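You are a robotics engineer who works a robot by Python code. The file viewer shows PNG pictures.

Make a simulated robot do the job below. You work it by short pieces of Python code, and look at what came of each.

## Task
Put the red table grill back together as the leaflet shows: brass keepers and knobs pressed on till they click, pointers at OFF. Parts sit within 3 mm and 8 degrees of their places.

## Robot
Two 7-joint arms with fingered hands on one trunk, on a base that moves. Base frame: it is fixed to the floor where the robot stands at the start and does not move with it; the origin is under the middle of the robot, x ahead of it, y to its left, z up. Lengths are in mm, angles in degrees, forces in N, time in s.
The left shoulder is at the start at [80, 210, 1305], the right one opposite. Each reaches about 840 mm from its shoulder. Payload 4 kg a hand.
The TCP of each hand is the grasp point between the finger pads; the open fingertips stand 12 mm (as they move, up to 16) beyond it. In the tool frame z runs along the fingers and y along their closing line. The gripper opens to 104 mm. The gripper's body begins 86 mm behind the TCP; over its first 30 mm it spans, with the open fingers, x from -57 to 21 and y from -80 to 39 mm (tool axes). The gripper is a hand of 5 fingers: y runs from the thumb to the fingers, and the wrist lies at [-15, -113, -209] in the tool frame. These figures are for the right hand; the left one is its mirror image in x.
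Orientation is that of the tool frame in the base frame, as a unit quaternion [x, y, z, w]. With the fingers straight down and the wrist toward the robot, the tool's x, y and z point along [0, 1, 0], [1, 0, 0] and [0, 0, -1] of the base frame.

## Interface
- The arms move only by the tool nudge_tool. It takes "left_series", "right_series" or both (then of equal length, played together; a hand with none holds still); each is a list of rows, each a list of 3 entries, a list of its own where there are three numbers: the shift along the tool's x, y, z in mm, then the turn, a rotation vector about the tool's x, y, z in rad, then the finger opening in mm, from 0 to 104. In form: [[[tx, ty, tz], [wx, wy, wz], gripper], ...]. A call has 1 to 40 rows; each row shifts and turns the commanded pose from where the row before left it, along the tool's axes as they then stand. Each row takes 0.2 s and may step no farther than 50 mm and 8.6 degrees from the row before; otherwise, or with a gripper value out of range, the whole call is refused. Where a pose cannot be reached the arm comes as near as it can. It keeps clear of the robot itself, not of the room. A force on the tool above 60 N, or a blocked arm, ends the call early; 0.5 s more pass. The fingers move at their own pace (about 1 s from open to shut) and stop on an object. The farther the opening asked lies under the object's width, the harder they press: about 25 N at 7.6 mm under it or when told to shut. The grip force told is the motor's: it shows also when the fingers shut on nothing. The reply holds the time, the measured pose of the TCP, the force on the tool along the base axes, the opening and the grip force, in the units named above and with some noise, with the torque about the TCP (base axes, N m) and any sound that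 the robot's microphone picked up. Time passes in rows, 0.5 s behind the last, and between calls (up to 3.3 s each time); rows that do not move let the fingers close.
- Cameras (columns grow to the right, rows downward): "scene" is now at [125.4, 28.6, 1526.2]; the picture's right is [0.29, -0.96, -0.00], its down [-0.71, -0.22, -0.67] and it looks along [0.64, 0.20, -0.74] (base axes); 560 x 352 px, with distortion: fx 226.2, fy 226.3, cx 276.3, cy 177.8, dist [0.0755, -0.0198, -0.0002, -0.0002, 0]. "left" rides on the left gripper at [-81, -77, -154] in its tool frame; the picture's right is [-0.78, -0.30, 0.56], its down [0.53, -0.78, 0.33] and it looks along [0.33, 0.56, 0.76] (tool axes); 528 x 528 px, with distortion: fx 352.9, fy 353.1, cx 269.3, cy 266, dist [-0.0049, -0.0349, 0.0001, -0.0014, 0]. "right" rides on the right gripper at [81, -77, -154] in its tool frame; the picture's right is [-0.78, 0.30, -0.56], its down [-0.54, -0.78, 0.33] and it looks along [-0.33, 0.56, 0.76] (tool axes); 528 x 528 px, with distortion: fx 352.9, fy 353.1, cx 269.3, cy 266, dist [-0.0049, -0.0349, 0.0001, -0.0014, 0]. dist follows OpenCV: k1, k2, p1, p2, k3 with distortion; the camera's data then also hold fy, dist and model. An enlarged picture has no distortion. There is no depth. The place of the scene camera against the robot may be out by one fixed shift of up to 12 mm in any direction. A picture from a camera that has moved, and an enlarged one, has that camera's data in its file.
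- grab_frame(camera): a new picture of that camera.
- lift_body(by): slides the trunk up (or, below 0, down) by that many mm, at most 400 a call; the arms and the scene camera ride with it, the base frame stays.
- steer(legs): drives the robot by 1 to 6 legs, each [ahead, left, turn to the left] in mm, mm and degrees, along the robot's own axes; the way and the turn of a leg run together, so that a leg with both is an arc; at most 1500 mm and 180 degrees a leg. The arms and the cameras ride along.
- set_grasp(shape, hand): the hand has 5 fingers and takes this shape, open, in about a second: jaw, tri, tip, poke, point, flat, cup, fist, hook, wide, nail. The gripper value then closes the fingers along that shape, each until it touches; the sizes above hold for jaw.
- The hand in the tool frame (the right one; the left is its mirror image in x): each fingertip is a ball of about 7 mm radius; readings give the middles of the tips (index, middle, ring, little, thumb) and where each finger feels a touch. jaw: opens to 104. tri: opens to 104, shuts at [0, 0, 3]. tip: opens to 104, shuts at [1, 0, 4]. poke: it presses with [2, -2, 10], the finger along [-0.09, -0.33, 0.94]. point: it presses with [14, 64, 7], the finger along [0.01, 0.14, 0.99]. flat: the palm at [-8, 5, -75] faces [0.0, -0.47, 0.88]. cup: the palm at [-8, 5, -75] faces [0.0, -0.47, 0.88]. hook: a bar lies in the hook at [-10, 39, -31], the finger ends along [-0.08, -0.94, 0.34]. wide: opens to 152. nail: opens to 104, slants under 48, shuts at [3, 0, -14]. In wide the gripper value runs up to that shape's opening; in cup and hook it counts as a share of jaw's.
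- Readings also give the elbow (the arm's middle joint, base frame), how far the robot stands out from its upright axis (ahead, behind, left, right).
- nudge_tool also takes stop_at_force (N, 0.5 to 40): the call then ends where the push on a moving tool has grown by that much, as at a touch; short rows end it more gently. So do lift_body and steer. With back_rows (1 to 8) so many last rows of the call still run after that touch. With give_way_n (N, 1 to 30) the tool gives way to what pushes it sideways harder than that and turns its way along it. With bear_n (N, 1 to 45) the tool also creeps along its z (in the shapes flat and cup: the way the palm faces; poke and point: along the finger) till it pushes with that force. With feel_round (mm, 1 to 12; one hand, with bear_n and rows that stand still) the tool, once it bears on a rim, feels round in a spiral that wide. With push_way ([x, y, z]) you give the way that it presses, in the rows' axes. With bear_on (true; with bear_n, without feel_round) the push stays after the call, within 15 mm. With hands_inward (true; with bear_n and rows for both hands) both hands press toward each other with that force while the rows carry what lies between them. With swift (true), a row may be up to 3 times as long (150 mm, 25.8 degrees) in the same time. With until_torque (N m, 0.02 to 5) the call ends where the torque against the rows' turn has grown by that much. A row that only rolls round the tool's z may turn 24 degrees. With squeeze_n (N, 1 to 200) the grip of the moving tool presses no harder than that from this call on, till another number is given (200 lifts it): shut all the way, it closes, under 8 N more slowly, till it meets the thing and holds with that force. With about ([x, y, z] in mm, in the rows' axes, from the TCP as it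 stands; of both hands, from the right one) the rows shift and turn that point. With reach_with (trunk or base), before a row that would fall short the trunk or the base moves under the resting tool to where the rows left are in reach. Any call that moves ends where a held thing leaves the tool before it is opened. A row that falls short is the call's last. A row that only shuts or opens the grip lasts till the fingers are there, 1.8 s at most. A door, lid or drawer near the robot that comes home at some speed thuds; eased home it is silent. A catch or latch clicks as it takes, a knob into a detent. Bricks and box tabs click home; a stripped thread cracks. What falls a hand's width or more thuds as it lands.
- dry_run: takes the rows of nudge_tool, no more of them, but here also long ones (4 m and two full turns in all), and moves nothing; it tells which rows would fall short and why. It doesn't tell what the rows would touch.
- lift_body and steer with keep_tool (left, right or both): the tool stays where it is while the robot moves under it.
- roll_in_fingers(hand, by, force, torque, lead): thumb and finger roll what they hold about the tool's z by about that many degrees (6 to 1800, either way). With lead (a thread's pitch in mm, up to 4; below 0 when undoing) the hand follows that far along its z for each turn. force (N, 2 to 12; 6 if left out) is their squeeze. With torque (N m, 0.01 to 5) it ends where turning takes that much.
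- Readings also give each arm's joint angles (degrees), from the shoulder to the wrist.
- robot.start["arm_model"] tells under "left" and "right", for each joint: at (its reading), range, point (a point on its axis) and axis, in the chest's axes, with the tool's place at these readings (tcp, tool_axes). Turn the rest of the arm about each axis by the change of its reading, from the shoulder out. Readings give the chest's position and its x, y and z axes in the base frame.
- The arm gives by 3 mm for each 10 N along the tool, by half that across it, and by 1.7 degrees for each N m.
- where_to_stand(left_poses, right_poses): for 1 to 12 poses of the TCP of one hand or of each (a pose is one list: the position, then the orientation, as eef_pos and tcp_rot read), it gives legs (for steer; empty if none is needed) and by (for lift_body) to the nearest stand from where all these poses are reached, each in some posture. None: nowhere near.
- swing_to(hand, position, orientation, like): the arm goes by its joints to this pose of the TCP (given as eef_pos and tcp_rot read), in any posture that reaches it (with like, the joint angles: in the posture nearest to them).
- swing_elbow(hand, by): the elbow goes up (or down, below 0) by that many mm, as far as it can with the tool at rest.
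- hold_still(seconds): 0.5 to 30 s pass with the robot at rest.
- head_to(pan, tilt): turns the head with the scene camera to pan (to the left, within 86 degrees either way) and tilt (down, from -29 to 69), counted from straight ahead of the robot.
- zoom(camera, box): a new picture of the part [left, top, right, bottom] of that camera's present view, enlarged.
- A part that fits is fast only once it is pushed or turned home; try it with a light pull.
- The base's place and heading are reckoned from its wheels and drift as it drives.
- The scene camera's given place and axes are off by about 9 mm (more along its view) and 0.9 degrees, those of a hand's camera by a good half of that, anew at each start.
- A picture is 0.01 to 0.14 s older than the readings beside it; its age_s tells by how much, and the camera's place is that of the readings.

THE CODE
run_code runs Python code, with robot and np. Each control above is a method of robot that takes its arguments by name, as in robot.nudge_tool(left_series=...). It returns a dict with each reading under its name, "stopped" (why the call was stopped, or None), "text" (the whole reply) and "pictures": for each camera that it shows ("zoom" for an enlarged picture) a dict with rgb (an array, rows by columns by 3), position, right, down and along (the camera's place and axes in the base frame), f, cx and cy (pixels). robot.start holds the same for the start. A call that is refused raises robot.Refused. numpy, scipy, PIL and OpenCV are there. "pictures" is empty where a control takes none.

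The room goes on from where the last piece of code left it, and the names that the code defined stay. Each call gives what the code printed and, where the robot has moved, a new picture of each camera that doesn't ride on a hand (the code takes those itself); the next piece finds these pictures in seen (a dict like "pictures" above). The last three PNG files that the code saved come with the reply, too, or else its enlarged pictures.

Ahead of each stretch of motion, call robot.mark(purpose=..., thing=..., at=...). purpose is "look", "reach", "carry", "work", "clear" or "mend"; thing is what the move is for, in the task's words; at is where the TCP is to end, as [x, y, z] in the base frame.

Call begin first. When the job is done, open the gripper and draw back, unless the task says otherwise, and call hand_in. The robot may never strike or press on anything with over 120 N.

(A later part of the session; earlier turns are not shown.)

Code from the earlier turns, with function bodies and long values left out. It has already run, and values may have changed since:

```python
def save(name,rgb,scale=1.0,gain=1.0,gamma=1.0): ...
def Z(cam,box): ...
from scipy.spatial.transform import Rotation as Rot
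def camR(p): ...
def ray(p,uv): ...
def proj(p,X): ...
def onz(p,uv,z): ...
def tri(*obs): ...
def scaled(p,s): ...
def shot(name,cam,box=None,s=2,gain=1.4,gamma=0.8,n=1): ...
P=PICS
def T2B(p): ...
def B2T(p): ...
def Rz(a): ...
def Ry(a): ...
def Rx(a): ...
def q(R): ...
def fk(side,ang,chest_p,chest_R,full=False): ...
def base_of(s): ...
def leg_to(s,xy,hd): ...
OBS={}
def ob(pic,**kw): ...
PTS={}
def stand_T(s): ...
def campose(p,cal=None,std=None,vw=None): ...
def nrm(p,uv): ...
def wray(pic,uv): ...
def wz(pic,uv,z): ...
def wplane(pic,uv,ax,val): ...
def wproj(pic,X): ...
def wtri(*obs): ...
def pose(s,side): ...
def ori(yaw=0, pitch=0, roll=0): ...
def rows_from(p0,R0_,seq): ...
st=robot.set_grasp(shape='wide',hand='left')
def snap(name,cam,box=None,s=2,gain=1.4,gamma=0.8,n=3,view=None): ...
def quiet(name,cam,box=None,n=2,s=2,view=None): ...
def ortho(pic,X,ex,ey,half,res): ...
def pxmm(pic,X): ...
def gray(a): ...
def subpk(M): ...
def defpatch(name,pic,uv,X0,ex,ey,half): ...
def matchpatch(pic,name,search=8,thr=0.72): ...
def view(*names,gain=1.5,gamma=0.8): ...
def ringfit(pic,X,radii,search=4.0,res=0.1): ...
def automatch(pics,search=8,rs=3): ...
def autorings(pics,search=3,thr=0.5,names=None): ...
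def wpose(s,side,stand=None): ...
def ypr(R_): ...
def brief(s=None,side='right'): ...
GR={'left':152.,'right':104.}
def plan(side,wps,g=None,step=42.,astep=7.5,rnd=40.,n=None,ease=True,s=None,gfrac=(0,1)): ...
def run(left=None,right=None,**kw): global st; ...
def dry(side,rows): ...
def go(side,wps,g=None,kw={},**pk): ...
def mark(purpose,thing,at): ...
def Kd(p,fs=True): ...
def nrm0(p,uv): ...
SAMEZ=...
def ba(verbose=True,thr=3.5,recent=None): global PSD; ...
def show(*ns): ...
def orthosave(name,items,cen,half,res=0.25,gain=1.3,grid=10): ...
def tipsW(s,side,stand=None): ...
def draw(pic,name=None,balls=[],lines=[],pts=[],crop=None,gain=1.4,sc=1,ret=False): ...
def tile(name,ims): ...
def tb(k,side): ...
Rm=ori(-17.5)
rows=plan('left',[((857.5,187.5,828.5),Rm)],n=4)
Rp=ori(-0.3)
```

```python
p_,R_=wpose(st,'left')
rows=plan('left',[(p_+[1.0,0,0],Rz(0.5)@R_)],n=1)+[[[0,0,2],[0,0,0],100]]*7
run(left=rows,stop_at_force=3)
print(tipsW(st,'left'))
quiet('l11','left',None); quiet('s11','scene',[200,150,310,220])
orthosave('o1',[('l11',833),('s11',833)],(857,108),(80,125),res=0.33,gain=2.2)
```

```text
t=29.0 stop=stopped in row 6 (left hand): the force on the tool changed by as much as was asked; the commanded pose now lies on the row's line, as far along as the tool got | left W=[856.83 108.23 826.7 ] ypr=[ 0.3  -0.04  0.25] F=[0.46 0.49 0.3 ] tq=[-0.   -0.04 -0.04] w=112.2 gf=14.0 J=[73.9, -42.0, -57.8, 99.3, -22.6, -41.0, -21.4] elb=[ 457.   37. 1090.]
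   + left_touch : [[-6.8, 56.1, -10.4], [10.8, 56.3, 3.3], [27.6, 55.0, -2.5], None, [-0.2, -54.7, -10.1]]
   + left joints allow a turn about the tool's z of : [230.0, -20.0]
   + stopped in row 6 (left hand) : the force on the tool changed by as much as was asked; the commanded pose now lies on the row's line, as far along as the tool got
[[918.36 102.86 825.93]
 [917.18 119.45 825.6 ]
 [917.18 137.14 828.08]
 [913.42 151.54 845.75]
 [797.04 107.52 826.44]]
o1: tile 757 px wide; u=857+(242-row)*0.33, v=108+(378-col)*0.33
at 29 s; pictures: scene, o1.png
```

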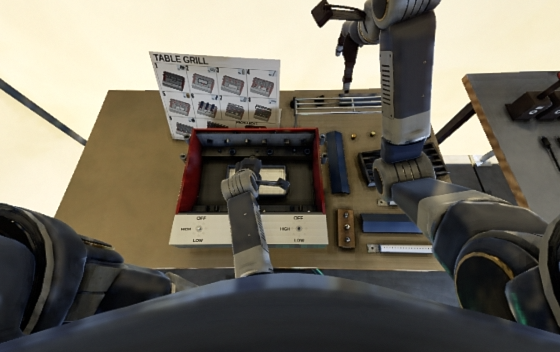

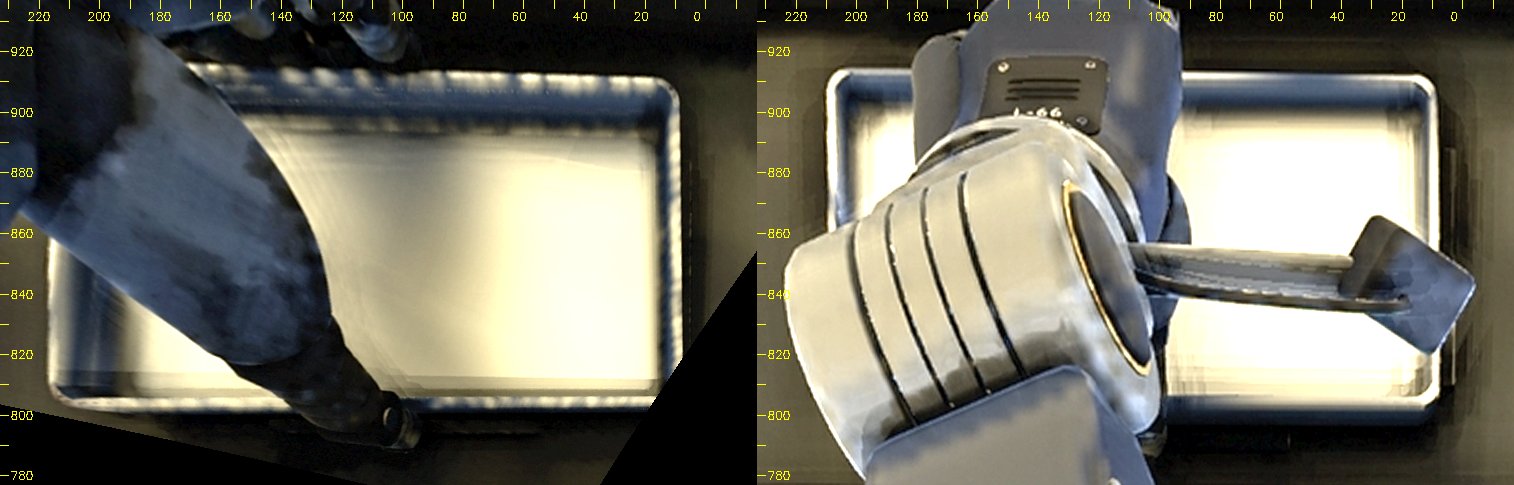

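```python
def zoomat(name,cam,X,half_mm,n=3,s=2):
    tmp=quiet('_t',cam,None,n=1,s=1); uv=wproj('_t',X)[0]; h=max(half_mm*pxmm('_t',X),22 if cam=='scene' else 30); H,W_=tmp['rgb'].shape[:2]
    hw,hh=(h*1.6,h) if cam=='scene' else (h,h)
    x0=np.clip(uv[0]-hw,0,W_-2*hw); y0=np.clip(uv[1]-hh,0,H-2*hh)
    return quiet(name,cam,[int(x0),int(y0),int(x0+2*hw),int(y0+2*hh)],n=n,s=s)
zoomat('a','scene',(850,20,825),70); zoomat('b','left',(805,70,825),45); zoomat('c','left',(825,205,830),45)
tile('t1',[draw('b',gain=2.5,sc=.66,ret=True),draw('c',gain=2.5,sc=.66,ret=True)]); view('a',gain=2.5)
```

```text
at 29 s; pictures: t1.png, a.png
```

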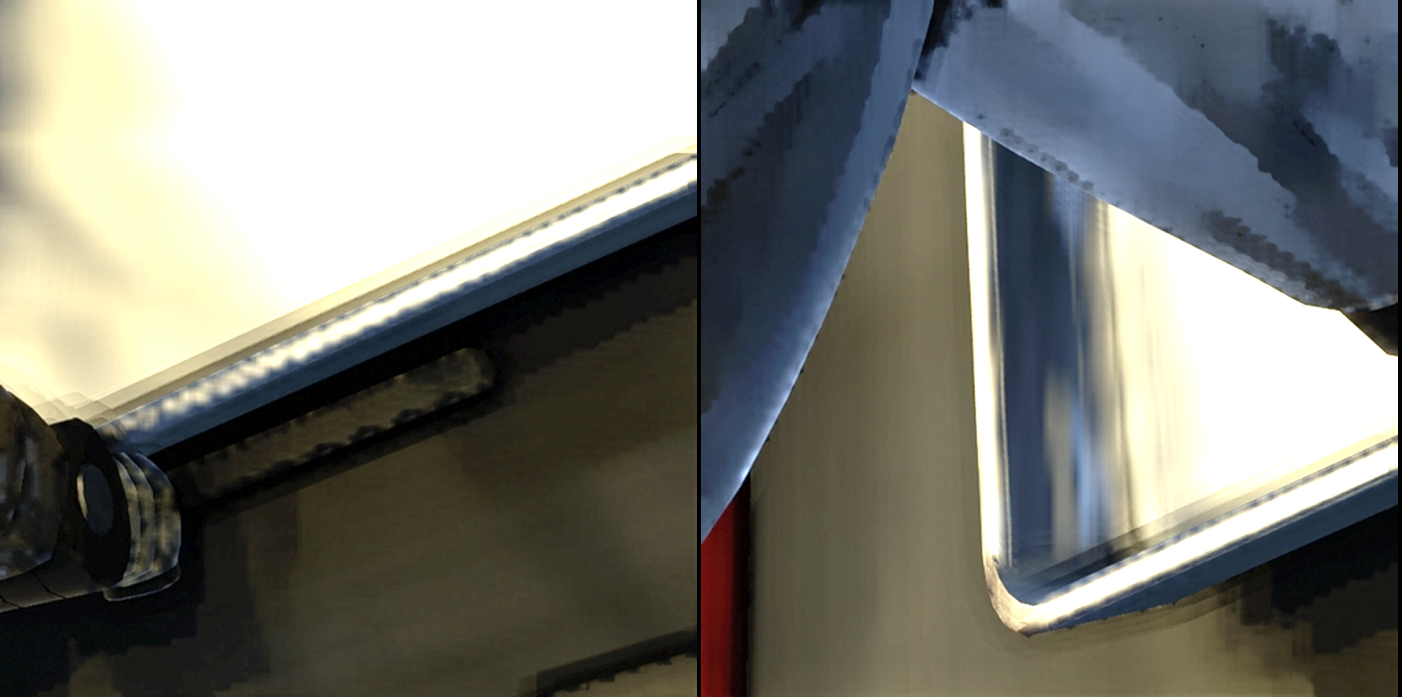

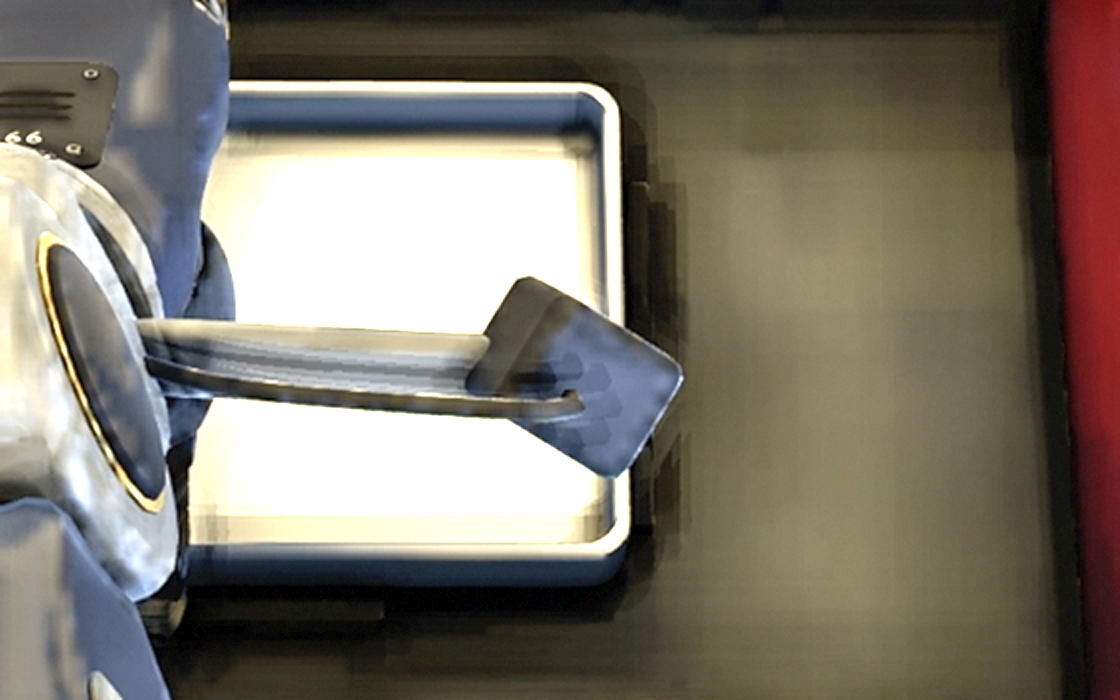

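```python
rows=[[[-1.6,-1.2,-0.5],[0,0,0],100]]+[[[0,0,1.5],[0,0,0],100]]*5
run(left=rows,stop_at_force=4)
print(tipsW(st,'left'))
quiet('l11','left',None); quiet('s11','scene',[200,150,310,220])
orthosave('o1',[('l11',833),('s11',833)],(857,108),(80,125),res=0.33,gain=1.6)
```

```text
t=30.5 stop=stopped in row 5 (left hand): the force on the tool changed by as much as was asked; the commanded pose now lies on the row's line, as far along as the tool got | left W=[856.04 107.01 825.7 ] ypr=[0.46 0.37 0.27] F=[0.2  0.67 0.4 ] tq=[ 0.02 -0.03 -0.02] w=113.6 gf=14.0 J=[73.6, -42.3, -57.7, 99.2, -23.2, -40.4, -21.0] elb=[ 462.   36. 1094.]
   + left_touch : [[-6.3, 54.7, -9.5], [10.5, 56.5, 4.6], [28.0, 54.9, -3.1], None, [0.1, -55.2, -10.7]]
   + left joints allow a turn about the tool's z of : [230.0, -20.0]
   + stopped in row 5 (left hand) : the force on the tool changed by as much as was asked; the commanded pose now lies on the row's line, as far along as the tool got
[[917.29 102.8  824.87]
 [917.17 117.8  824.64]
 [915.11 135.58 826.12]
 [912.37 150.47 845.17]
 [796.25 106.13 825.01]]
o1: tile 757 px wide; u=857+(242-row)*0.33, v=108+(378-col)*0.33
at 30 s; pictures: scene, o1.png
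```

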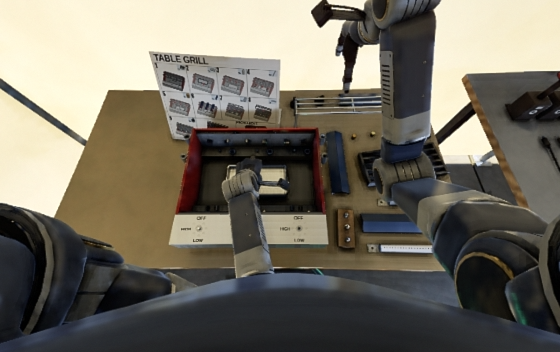

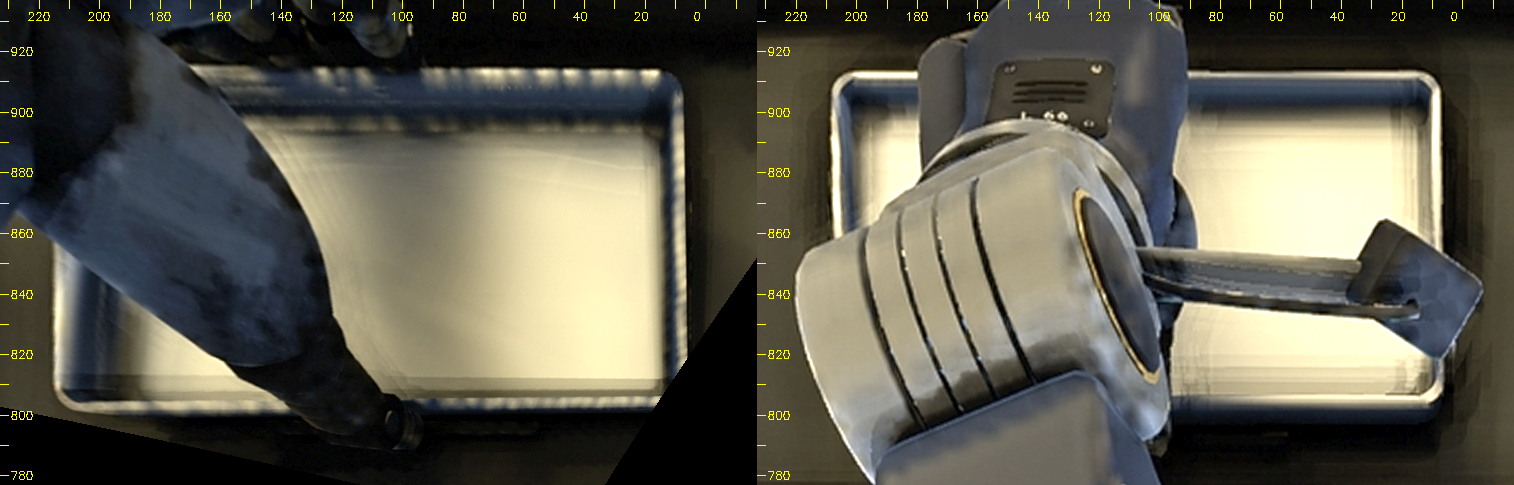

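```python
mark('clear','drip tray (step 2)',(850,230,1010))
rows=[[[0,0,-1],[0,0,0],122],[[0,0,-1],[0,0,0],126],[[0,0,-2],[0,0,0],126]]
GR['left']=126
rows+=plan('left',[((856,110,960),ori(0)),((850,230,1010),ori(-25))],g=126)
print(dry('left',rows)); run(left=rows,squeeze_n=200)
quiet('l12','left',None); quiet('s12','scene',[200,150,310,220])
orthosave('o1',[('l12',829),('s12',829)],(857,108),(80,125),res=0.33,gain=1.6)
```

```text
every row is in reach
t=34.2 stop=None | left W=[ 851.01  230.12 1013.8 ] ypr=[-24.81   0.01  -0.16] F=[0.91 0.25 0.1 ] tq=[ 0.02 -0.02  0.01] w=125.2 gf=0.0 J=[69.8, 14.4, -59.7, 124.9, 31.3, -96.5, -18.4] elb=[ 539.  299. 1012.]
   + left joints allow a turn about the tool's z of : [210.0, -70.0]
o1: tile 757 px wide; u=857+(242-row)*0.33, v=108+(378-col)*0.33
at 34 s; pictures: scene, o1.png
```

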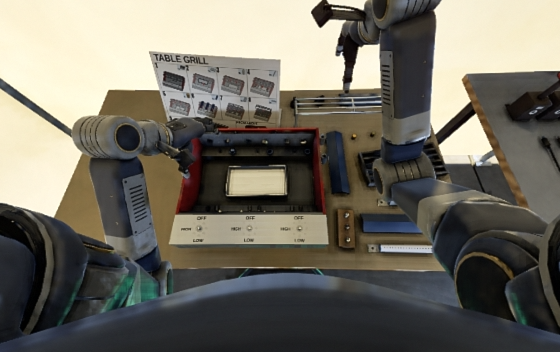

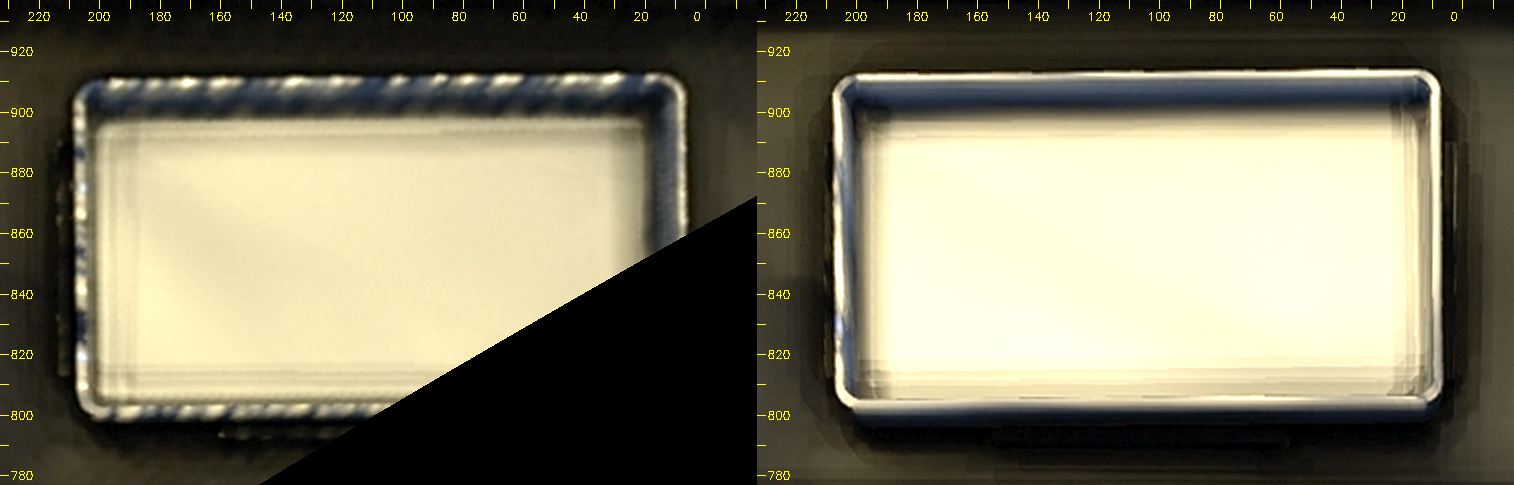

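```python
mark('reach','first igniter (step 3)',(752,-189,795))
st=robot.set_grasp(shape='tip',hand='right'); print(np.array(st['right_fingertips']),st['right_grip_width'])
quiet('l12a','left',[330,40,528,300]); quiet('s12a','scene',[320,195,380,255]); quiet('s12b','scene',[190,200,330,255]); quiet('l12b','left',[100,0,330,200])
new=['l12','l12a','l12b','s12','s12a','s12b']
automatch(new,4); autorings(new,2.5,names=['soL','soM','soR','slLF']); ba(); show('ig1','ig2','ig3','soL','soM','soR','piL','piM','piR')
snap('r12','right',None,s=1.5); view('s12a')
```

```text
[[  0.   57.2   1.4]
 [ -9.6  -3.4 -43.6]
 [-25.3  -6.9 -50.9]
 [-36.1  -8.9 -56.3]
 [  1.1 -58.8   2. ]] 97.7
rms 0.5 n 380
scene [ -3.03   2.25 -21.86  -0.99  -1.19   0.24] +- [3.97 2.95 3.68 0.08 0.11 0.15] f% 0.05 0.27
left [-0.17  1.1  13.25  0.07 -0.55  0.16] +- [0.88 1.09 1.62 0.13 0.09 0.13] f% -0.09 0.25
right [ -2.7    3.15 -13.69  -0.38  -0.17   0.32] +- [1.68 1.27 1.78 0.12 0.13 0.14] f% 0.4 0.27
shift [-1.    1.96 -1.47] stands {0: array([ 0.14, -5.92, -0.44]), 2: array([-0.39, -0.33, -0.05])}
ig1 [ 751.56 -186.91  798.37] +- [1.66 1.6  0.71]
ig2 [ 710.91 -183.18  798.55] +- [1.7  1.61 0.76]
ig3 [ 672.4  -179.64  798.51] +- [1.72 1.62 0.75]
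soL [958.71 194.38 849.68] +- [0.9  1.01 0.93]
soM [958.04  64.79 849.92] +- [1.07 1.15 0.89]
soR [957.75 -64.86 849.64] +- [1.36 1.39 0.85]
piL [961.32 238.08 853.19] +- [0.88 1.01 0.95]
piM [960.91 108.51 853.17] +- [0.97 1.09 0.91]
piR [960.59 -20.76 853.1 ] +- [1.26 1.3  0.87]
at 39 s; pictures: scene, r12.png, s12a.png
```

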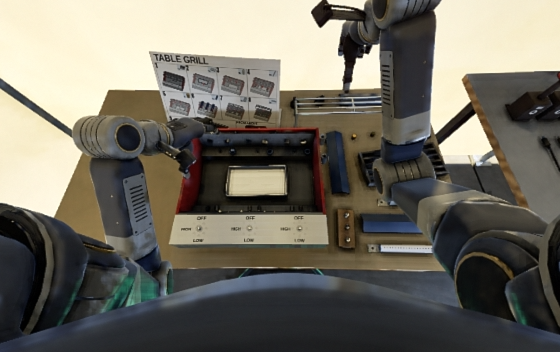

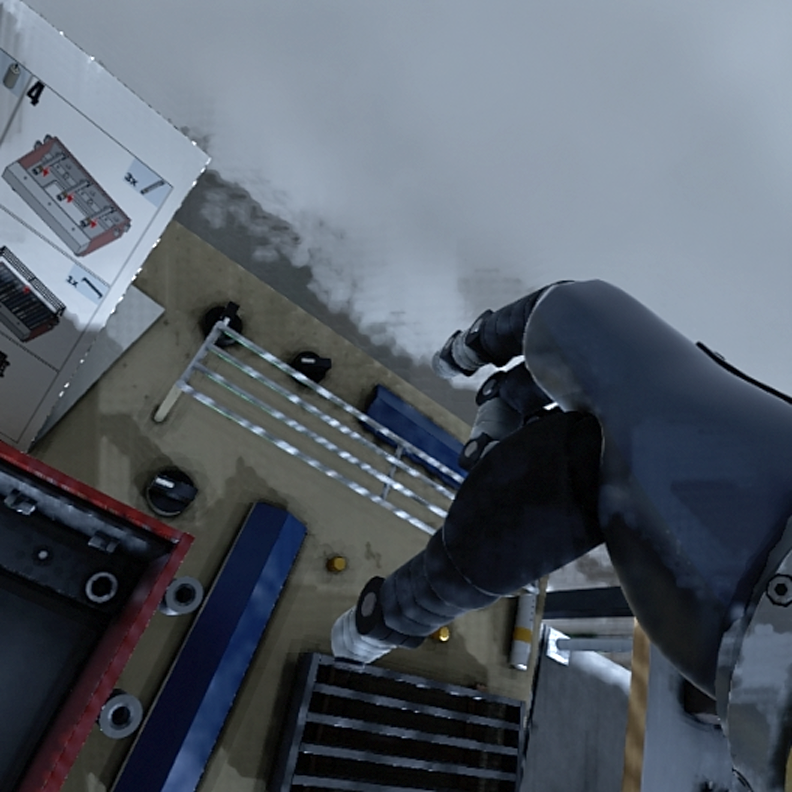

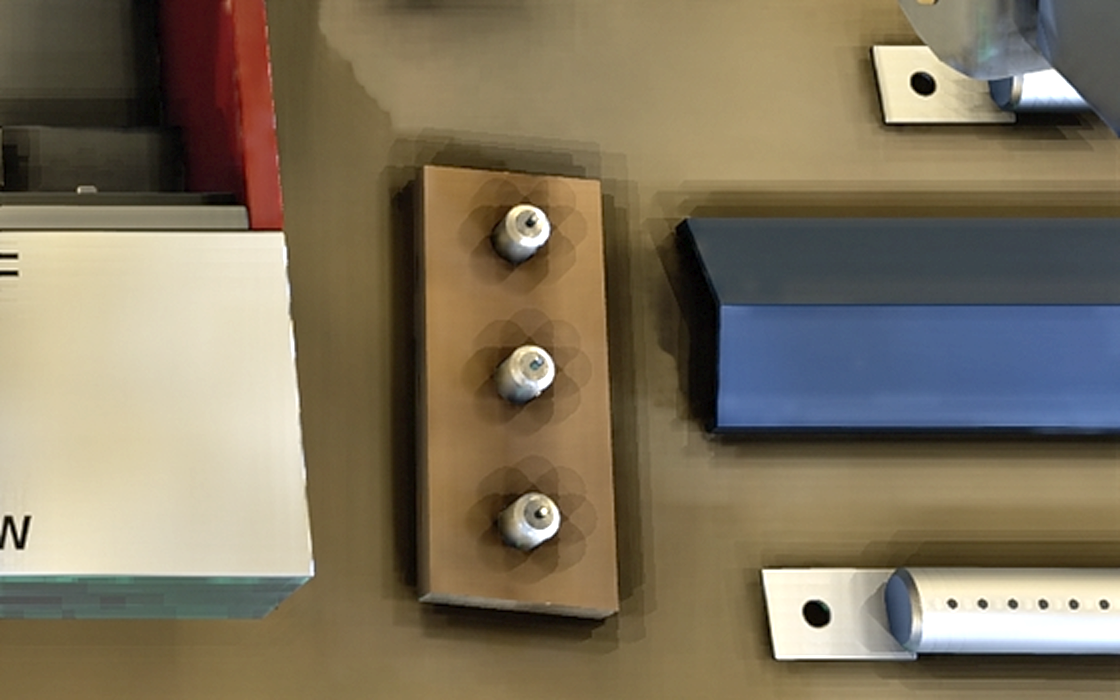

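```python
ob('s12a',ig1=(532,222),ig2=(537,363),ig3=(542,512),b1h=(817,613),b2h=(923,83),b1c=(762,569),b2c=(873,45),t1rL=(720,304),gFR=(314,575))
ba(False); show('ig1','ig2','ig3')
print('blk',wtri(('s12a',(424,166)),('r2c',(209,776)),('r0a',(213,241))),wtri(('s12a',(600,181)),('r2c',(388,860)),('r0a',(336,290))))
for nm,o in dict(brRR_top_front_left=[('l7a',(637,157)),('s2c',(478,231)),('r2b',(445,432))],brRL=[('l7a',(498,355)),('s2c',(346,231)),('r2b',(279,332))],brML=[('l7d',(521,347)),('s2d',(888,234))],brML_stop=[('l7d',(440,392)),('s2d',(851,218))],ledge=[('l7a',(1040,176)),('r2b',(517,668))]).items(): print(nm,wtri(*o))
print('wall top edge',[wplane('l7a',(90,528),2,z) for z in (905,910,915)],[wplane('r2b',(320,255),2,z) for z in (905,910,915)])
print('wall/ledge',wz('l7a',(350,615),838),wz('s2c',(450,283),838), 'ledge front',wz('l7a',(500,702),838),wz('s2c',(450,384),838))
print('rim inner',wz('r2b',(715,392),924),wz('r2b',(745,408),924),wz('r2b',(706,410),924))
for yaw in (50,70,90):
    Rg=ori(yaw,0,-35)
    print(yaw,dry('right',plan('right',[((800,-200,1000),ori(yaw/2,0,-15)),((672,-180,850),Rg),((672,-180,790),Rg)])))
print(ori(70,0,-35))
```

```text
rms 0.52 n 389
ig1 [ 751.25 -186.84  798.19] +- [1.65 1.6  0.69]
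ig2 [ 711.19 -183.09  798.37] +- [1.68 1.6  0.72]
ig3 [ 672.11 -179.43  798.42] +- [1.69 1.61 0.72]
blk (array([ 774.73, -164.5 ,  773.52]), [0.6, 1.7, 1.3]) (array([ 769.33, -212.75,  778.82]), [1.3, 0.8, 0.8])
brRR_top_front_left (array([978.19, -40.88, 877.53]), [4.5, 2.7, 1.9])
brRL (array([977.99,  -0.66, 874.86]), [1.3, 0.4, 1.4])
brML (array([974.72, 128.22, 878.54]), [1.1, 1.1])
brML_stop (array([1002.1 ,  145.7 ,  852.63]), [1.7, 1.7])
ledge (array([945.42, -85.26, 839.52]), [0.6, 0.6])
wall top edge [array([992.28,  71.82, 905.  ]), array([987.37,  72.66, 910.  ]), array([982.45,  73.51, 915.  ])] [array([987.77,  -0.76, 905.  ]), array([985.64,  -1.56, 910.  ]), array([983.52,  -2.36, 915.  ])]
wall/ledge [985.6   42.12 838.  ] [986.49 -35.01 838.  ] ledge front [945.52  39.06 838.  ] [946.43 -33.94 838.  ]
rim inner [998.54 -85.93 924.  ] [998.9  -93.55 924.  ] [993.47 -86.32 924.  ]
50 every row is in reach
70 every row is in reach
90 every row is in reach
[[-0.77  0.34  0.54]
 [ 0.28  0.94 -0.2 ]
 [-0.57  0.   -0.82]]
at 41 s; pictures: scene
```

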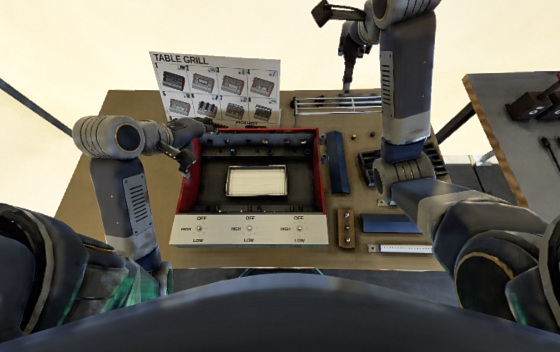

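```python
def both(lw,rw,lg=None,rg=None,kw={},lpk={},rpk={}):
    n=max(len(plan('left',lw,lg,**lpk)),len(plan('right',rw,rg,**rpk)))
    L=plan('left',lw,lg,n=n,**lpk); R_=plan('right',rw,rg,n=n,**rpk)
    t=robot.dry_run(left_series=L,right_series=R_)['text'].split('\n')[0]
    if not t.startswith('every row'): raise RuntimeError(t)
    return run(left=L,right=R_,**kw)
PIN=np.array([0.7,0,3.5])
Rg=ori(70,0,-35)
gp=np.r_[PTS['ig3'][:2],786.5]
mark('reach','first igniter (step 3)',gp-Rg@PIN)
both([((830,440,1040),ori(-50))],[((800,-200,1020),ori(35,0,-15)),((680,-182,880),Rg),(gp-Rg@PIN+[0,0,32],Rg)],rg=30,lg=104)
print(np.array(st['right_fingertips']))
snap('r13','right',None,gain=1.2); quiet('s13','scene',[290,180,420,270]); view('s13')
```

```text
t=45.8 stop=None | left W=[ 829.61  440.65 1040.7 ] ypr=[-49.83   0.05  -0.16] F=[-0.64 -1.06 -0.4 ] tq=[-0.03  0.01  0.  ] w=104.5 gf=0.1 J=[84.6, 45.2, -47.3, 91.8, 74.6, -106.0, -60.9] elb=[ 538.  438. 1085.]
   + left joints allow a turn about the tool's z of : [130.0, -120.0]
t=45.8 stop=None | right W=[ 669.93 -176.3   821.7 ] ypr=[ 69.74   0.19 -34.8 ] F=[ 0.08 -0.76 -0.1 ] tq=[0.02 0.04 0.01] w=26.9 gf=0.1 J=[11.4, -52.5, 13.7, 110.1, 73.7, -48.2, -147.0] elb=[ 289. -133. 1140.]
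   + right joints allow a turn about the tool's z of : [10.0, -180.0]
[[  1.2  22.6   4. ]
 [ -9.3  -3.6 -46.6]
 [-25.6  -6.8 -55.1]
 [-36.7  -8.2 -61.2]
 [  0.2 -23.4   3.1]]
at 46 s; pictures: scene, r13.png, s13.png
```

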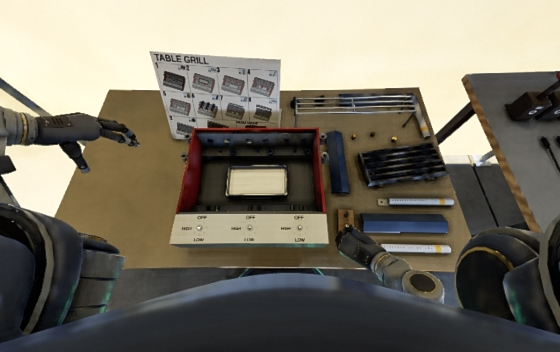

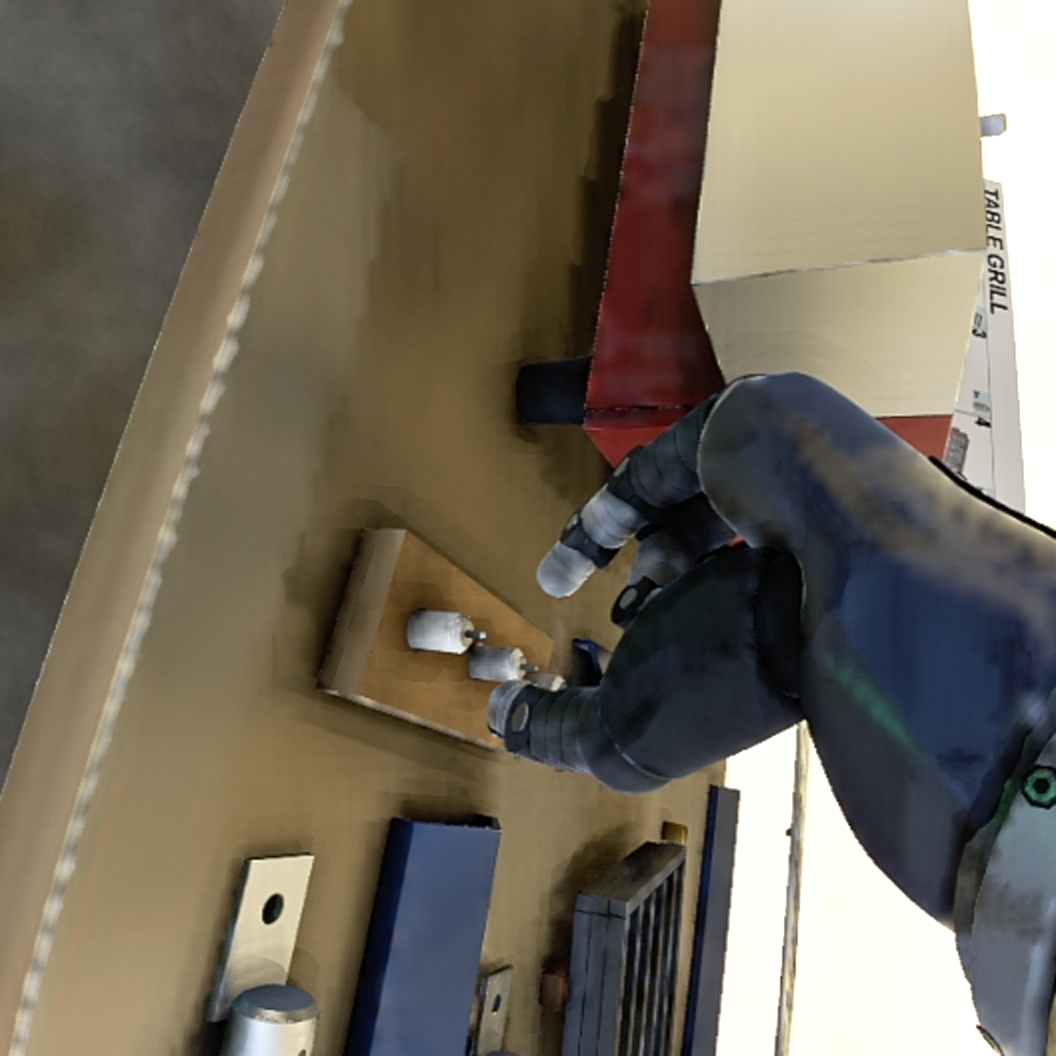

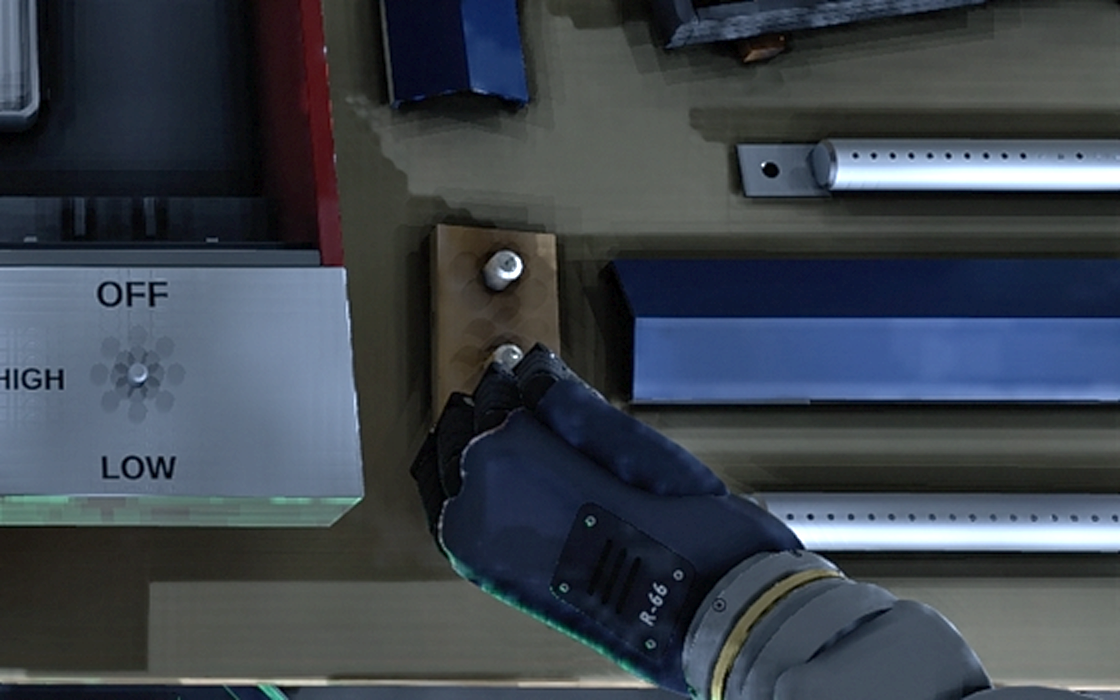

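```python
quiet('r13a','right',[150,250,320,400]); quiet('r13b','right',[95,390,300,528]); quiet('r13c','right',[330,40,520,180])
quiet('s13a','scene',[345,135,455,200]); quiet('s13b','scene',[285,85,365,150]); quiet('s13c','scene',[355,85,445,150]); quiet('s13d','scene',[355,185,465,262])
tile('t1',[draw('r13a',gain=1.1,ret=True),draw('r13c',gain=1.0,sc=.5,ret=True)]); view('r13b',gain=1.1)
```

```text
at 46 s; pictures: t1.png, r13b.png
```

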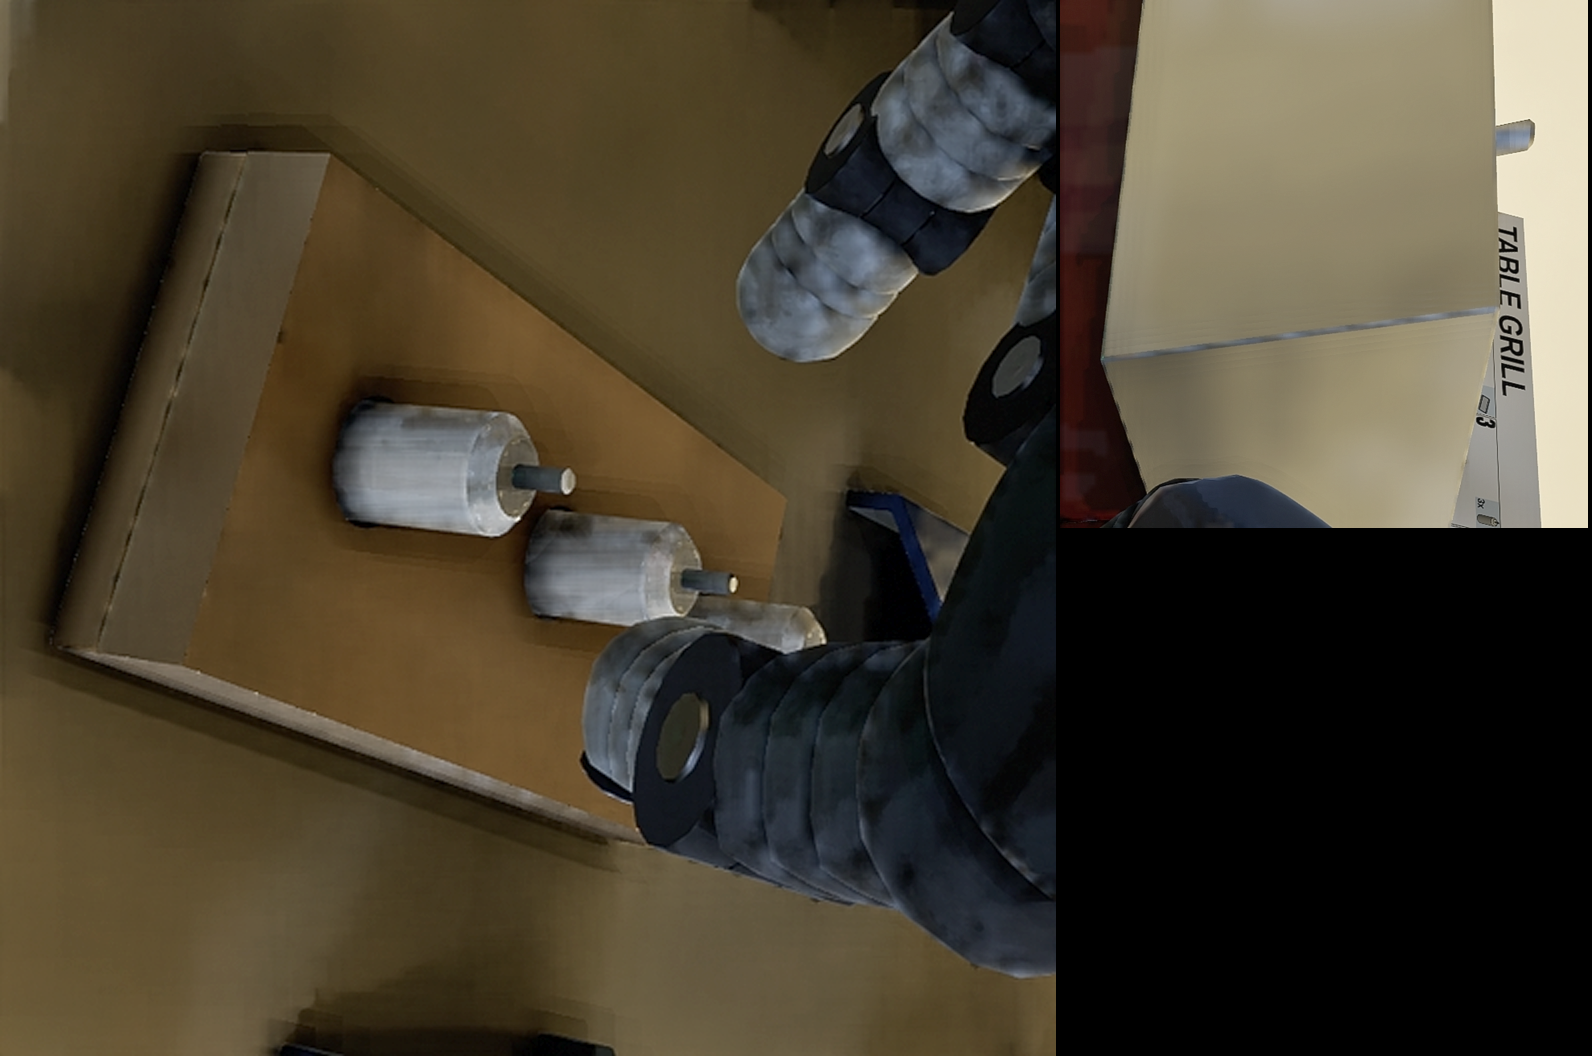

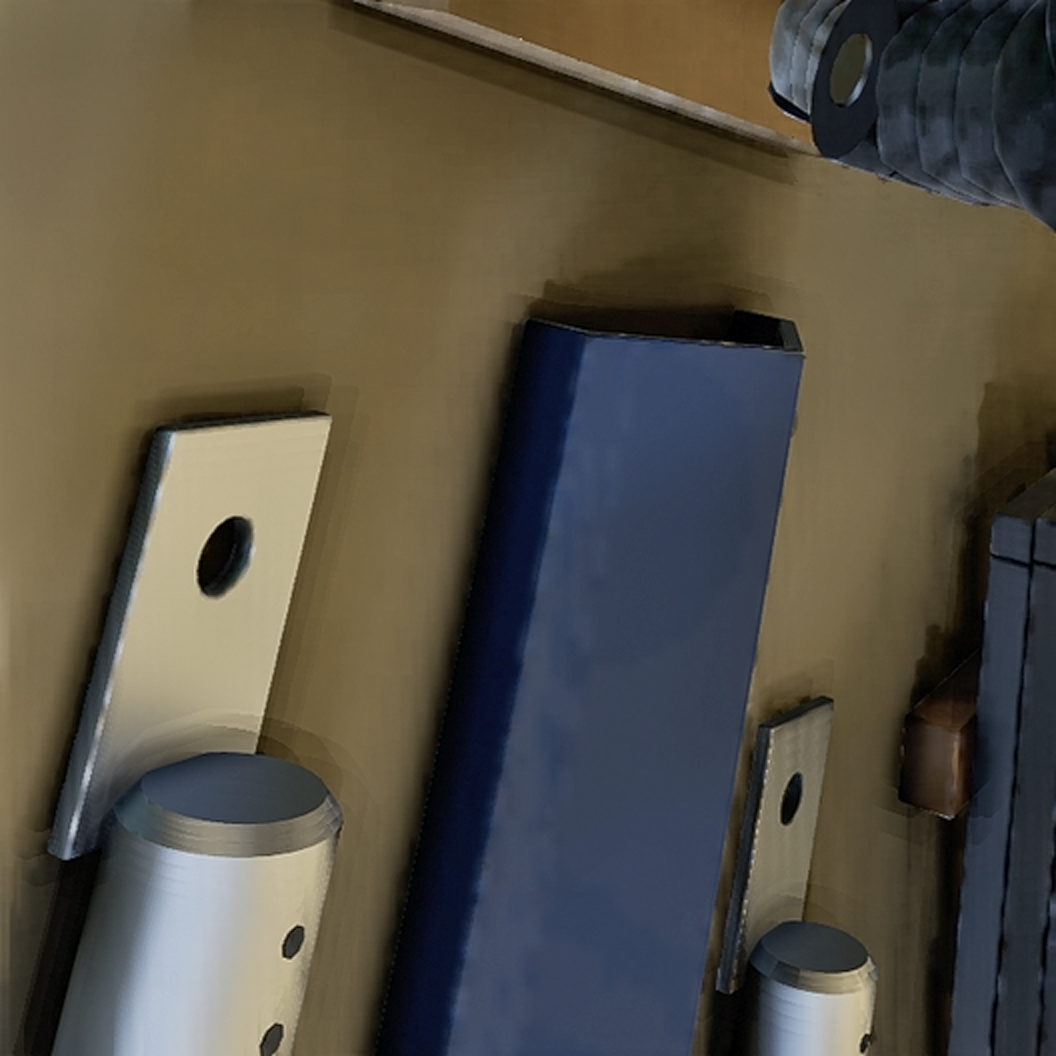

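```python
ob('r13a',ig3=(568,481),ig2=(733,583),bkBL=(785,496),bkFL=(330,153),bkFR=(185,665))
ob('r13b',b1h=(226,557),b2h=(792,798),b1c=(332,415),b2c=(833,698),t1rL=(803,352),b1d=(170,431))
ob('r13c',gFR=(2*(1494-1060),2*311),gFRb=(2*(1104-1060),2*359))
ob('s12a',bkBL=(424,166),bkFL=(427,594),bkFR=(619,611),b1d=(774,658)); ob('r2c',bkBL=(209,776)); ob('r0a',bkFL=(78,487),bkFR=(224,541),b1d=(338,610)); ob('l0a',bkFL=(565,806),bkFR=(700,667),b1d=(865,581))
SAMEZ.append(['bkBL','bkFL','bkFR']); SAMEZ[6].append('b1d')
new=['s13','s13a','s13b','s13c','s13d']; automatch(new,4); autorings(new,2.5)
ob('s13',b2h=(770,169),b2c=(737,144),t1rL=(635,317),ig1=(510,263),gFR=(363,497),spR=(139,373))
ba(); show('ig1','ig2','ig3','bkFL','b1h','b1d','soM','soR')
def circ(c,r,n=40,ex=np.array([1.,0,0]),ey=np.array([0,1.,0])):
    t=np.linspace(0,2*np.pi,n); return np.array(c)+r*(np.outer(np.cos(t),ex)+np.outer(np.sin(t),ey))
x=PTS['ig3']
draw('r13a',balls=tb('r13a','right'),lines=[circ([x[0],x[1],PTS['bkFL'][2]],6),circ([x[0],x[1],x[2]-8],6),circ([x[0],x[1],x[2]-6],4)],pts=[x],crop=(250,150,1056,900),gain=1.1)
```

```text
rms 0.69 n 422
  out l0a bkFL [-6.11 -1.86]
  out r2c ig1 [-3.68  6.03]
  out r2c bkBL [3.05 7.59]
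scene [ -3.19   2.96 -22.79  -0.98  -1.09   0.4 ] +- [3.89 2.76 3.49 0.07 0.07 0.07] f% 0.04 0.25
left [ 0.04  1.58 11.55  0.2  -0.48  0.29] +- [0.83 0.73 1.15 0.08 0.07 0.07] f% -0.05 0.24
right [ -1.31   4.83 -14.64  -0.49  -0.11   0.49] +- [0.64 0.63 1.05 0.08 0.08 0.06] f% 0.28 0.19
shift [-2.3   2.14 -0.13] stands {0: array([-0.93, -5.36, -0.44]), 2: array([-0.03, -0.74, -0.07])}
ig1 [ 748.3  -187.9   799.44] +- [0.65 0.65 0.6 ]
ig2 [ 708.75 -184.32  799.75] +- [0.66 0.63 0.53]
ig3 [ 669.5  -180.41  799.43] +- [0.67 0.64 0.53]
bkFL [ 652.12 -153.48  776.69] +- [0.69 0.66 0.54]
b1h [ 648.51 -261.34  762.97] +- [0.71 0.7  0.39]
b1d [ 636.23 -248.09  762.82] +- [0.74 0.69 0.49]
soM [957.22  63.18 850.15] +- [0.59 0.65 0.76]
soR [956.43 -66.79 849.94] +- [0.59 0.61 0.71]
at 46 s; pictures: r13a.png
```

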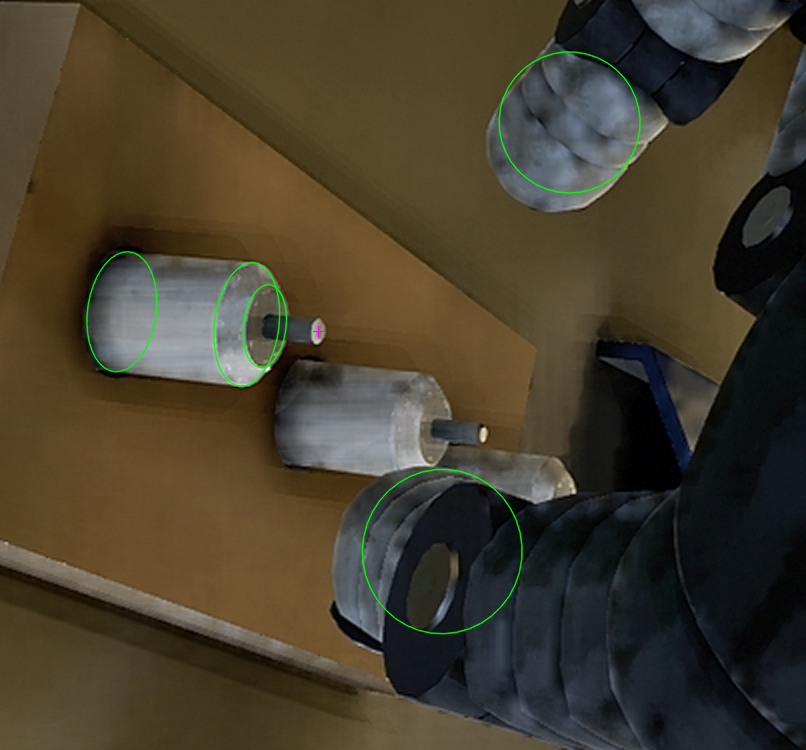

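```python
for k in [('r2c','bkBL'),('l0a','bkFL')]: OBS.pop(k)
def still(g,n=2): return [[[0,0,0],[0,0,0],g]]*n
gp=np.r_[PTS['ig3'][:2],787.5]
rows=plan('right',[(gp-Rg@PIN,Rg)],g=22,n=4)
run(right=rows)
quiet('r14','right',[200,250,350,400])
draw('r14',balls=tb('r14','right'),sc=.6,gain=1.1); print(tipsW(st,'right'))
```

```text
t=47.1 stop=None | right W=[ 668.25 -182.04  791.  ] ypr=[ 70.28  -0.33 -35.06] F=[-0.37 -0.52  0.4 ] tq=[-0.02 -0.02  0.04] w=23.1 gf=0.0 J=[10.8, -49.2, 13.8, 103.4, 75.9, -47.2, -151.8] elb=[ 298. -136. 1122.]
   + right joints allow a turn about the tool's z of : [10.0, -190.0]
[[ 675.68 -165.92  788.33]
 [ 649.08 -178.73  834.51]
 [ 656.   -184.5   850.85]
 [ 660.11 -187.18  862.15]
 [ 662.9  -200.    788.78]]
at 47 s; pictures: scene, r14.png
```

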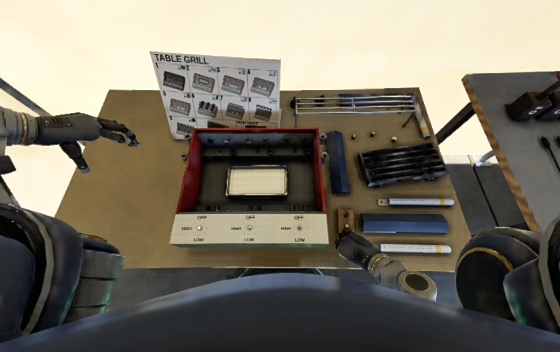

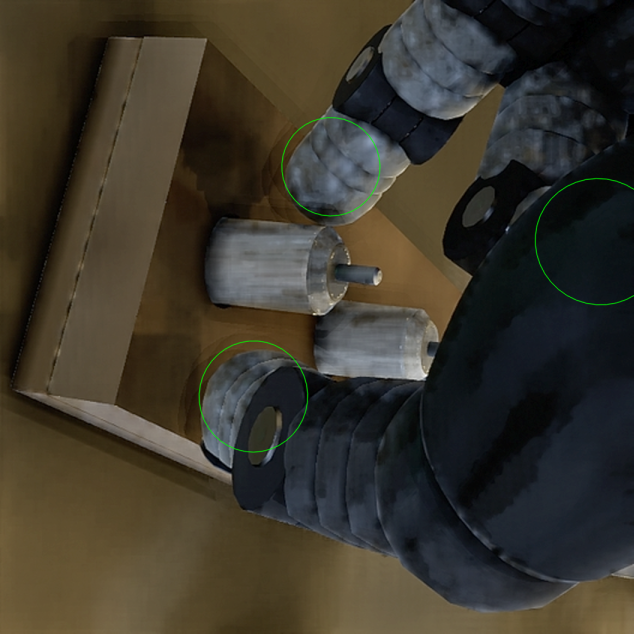

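```python
for i in range(4):
    r_=robot.grab_frame(camera='right'); p_=r_['pictures']['right']; print(p_['position'],p_['along']*100,p_['age_s'])
print(r_.keys(), r_['text'][:300])
for sd in ('left','right'):
    A=[];B=[]
    for k,p_ in P.items():
        if p_['cam']==sd and 'st' in p_:
            s_=p_['st']; Rr=Rot.from_quat(s_[sd+'_tcp_rot']).as_matrix(); a=Rr.T@(p_['position']-np.array(s_[sd+'_eef_pos'])); b_=Rot.from_matrix(Rr.T@camR(p_).T)
            if p_['view'] not in [x[0] for x in A]: A.append((p_['view'],a,np.degrees(b_.as_rotvec())))
    for x in A: print(x)
```

```text
[535.5 -48.9 870.1] [ 73.66  51.9  -43.36] 0.022
[535.5 -48.9 870.1] [ 73.66  51.9  -43.36] 0.022
[535.5 -48.9 870.1] [ 73.66  51.9  -43.36] 0.022
[535.5 -48.9 870.1] [ 73.66  51.9  -43.36] 0.022
dict_keys(['stopped', 'text', 'taken', 'pictures']) taken
('l2', array([ -81.63,  -77.55, -154.42]), array([ -38.56,  -38.42, -143.73]))
('l@7.0', array([ -83.26,  -75.05, -154.88]), array([ -38.72,  -38.29, -143.61]))
('l@10.8', array([ -81.39,  -76.24, -154.07]), array([ -38.82,  -38.45, -143.5 ]))
('l@12.3', array([ -81.54,  -76.42, -154.54]), array([ -38.55,  -38.66, -143.55]))
('l@17.1', array([ -82.67,  -77.35, -154.64]), array([ -38.48,  -38.56, -143.78]))
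('l@20.9', array([ -82.94,  -76.71, -153.66]), array([ -38.78,  -38.56, -143.62]))
('l@22.4', array([ -81.97,  -76.78, -154.5 ]), array([ -38.56,  -38.38, -143.61]))
('l@25.3', array([ -81.87,  -76.28, -154.2 ]), array([ -38.49,  -38.62, -143.62]))
('l@27.3', array([ -82.05,  -77.32, -153.96]), array([ -38.46,  -38.63, -143.5 ]))
('l@30.5', array([ -81.8 ,  -77.38, -154.59]), array([ -38.66,  -38.34, -143.56]))
('l@29.0', array([ -81.54,  -77.99, -152.5 ]), array([ -38.58,  -38.68, -143.71]))
('l@34.2', array([ -80.72,  -79.13, -153.79]), array([ -38.46,  -38.36, -143.6 ]))
('l@35.1', array([ -81.36,  -79.31, -153.34]), array([ -38.75,  -38.45, -143.6 ]))
('r2', array([  79.41,  -75.92, -152.26]), array([-38.48,  38.33, 143.64]))
('r@7.0', array([  80.81,  -75.42, -153.08]), array([-38.56,  38.55, 143.64]))
('r@35.1', array([  80.82,  -76.47, -153.27]), array([-38.56,  38.52, 143.63]))
('r@45.8', array([  83.09,  -78.63, -153.3 ]), array([-38.56,  38.59, 143.57]))
('r@47.1', array([  80.36,  -77.41, -152.5 ]), array([-38.66,  38.55, 143.62]))
at 47 s; pictures: none, as the robot has not moved
```

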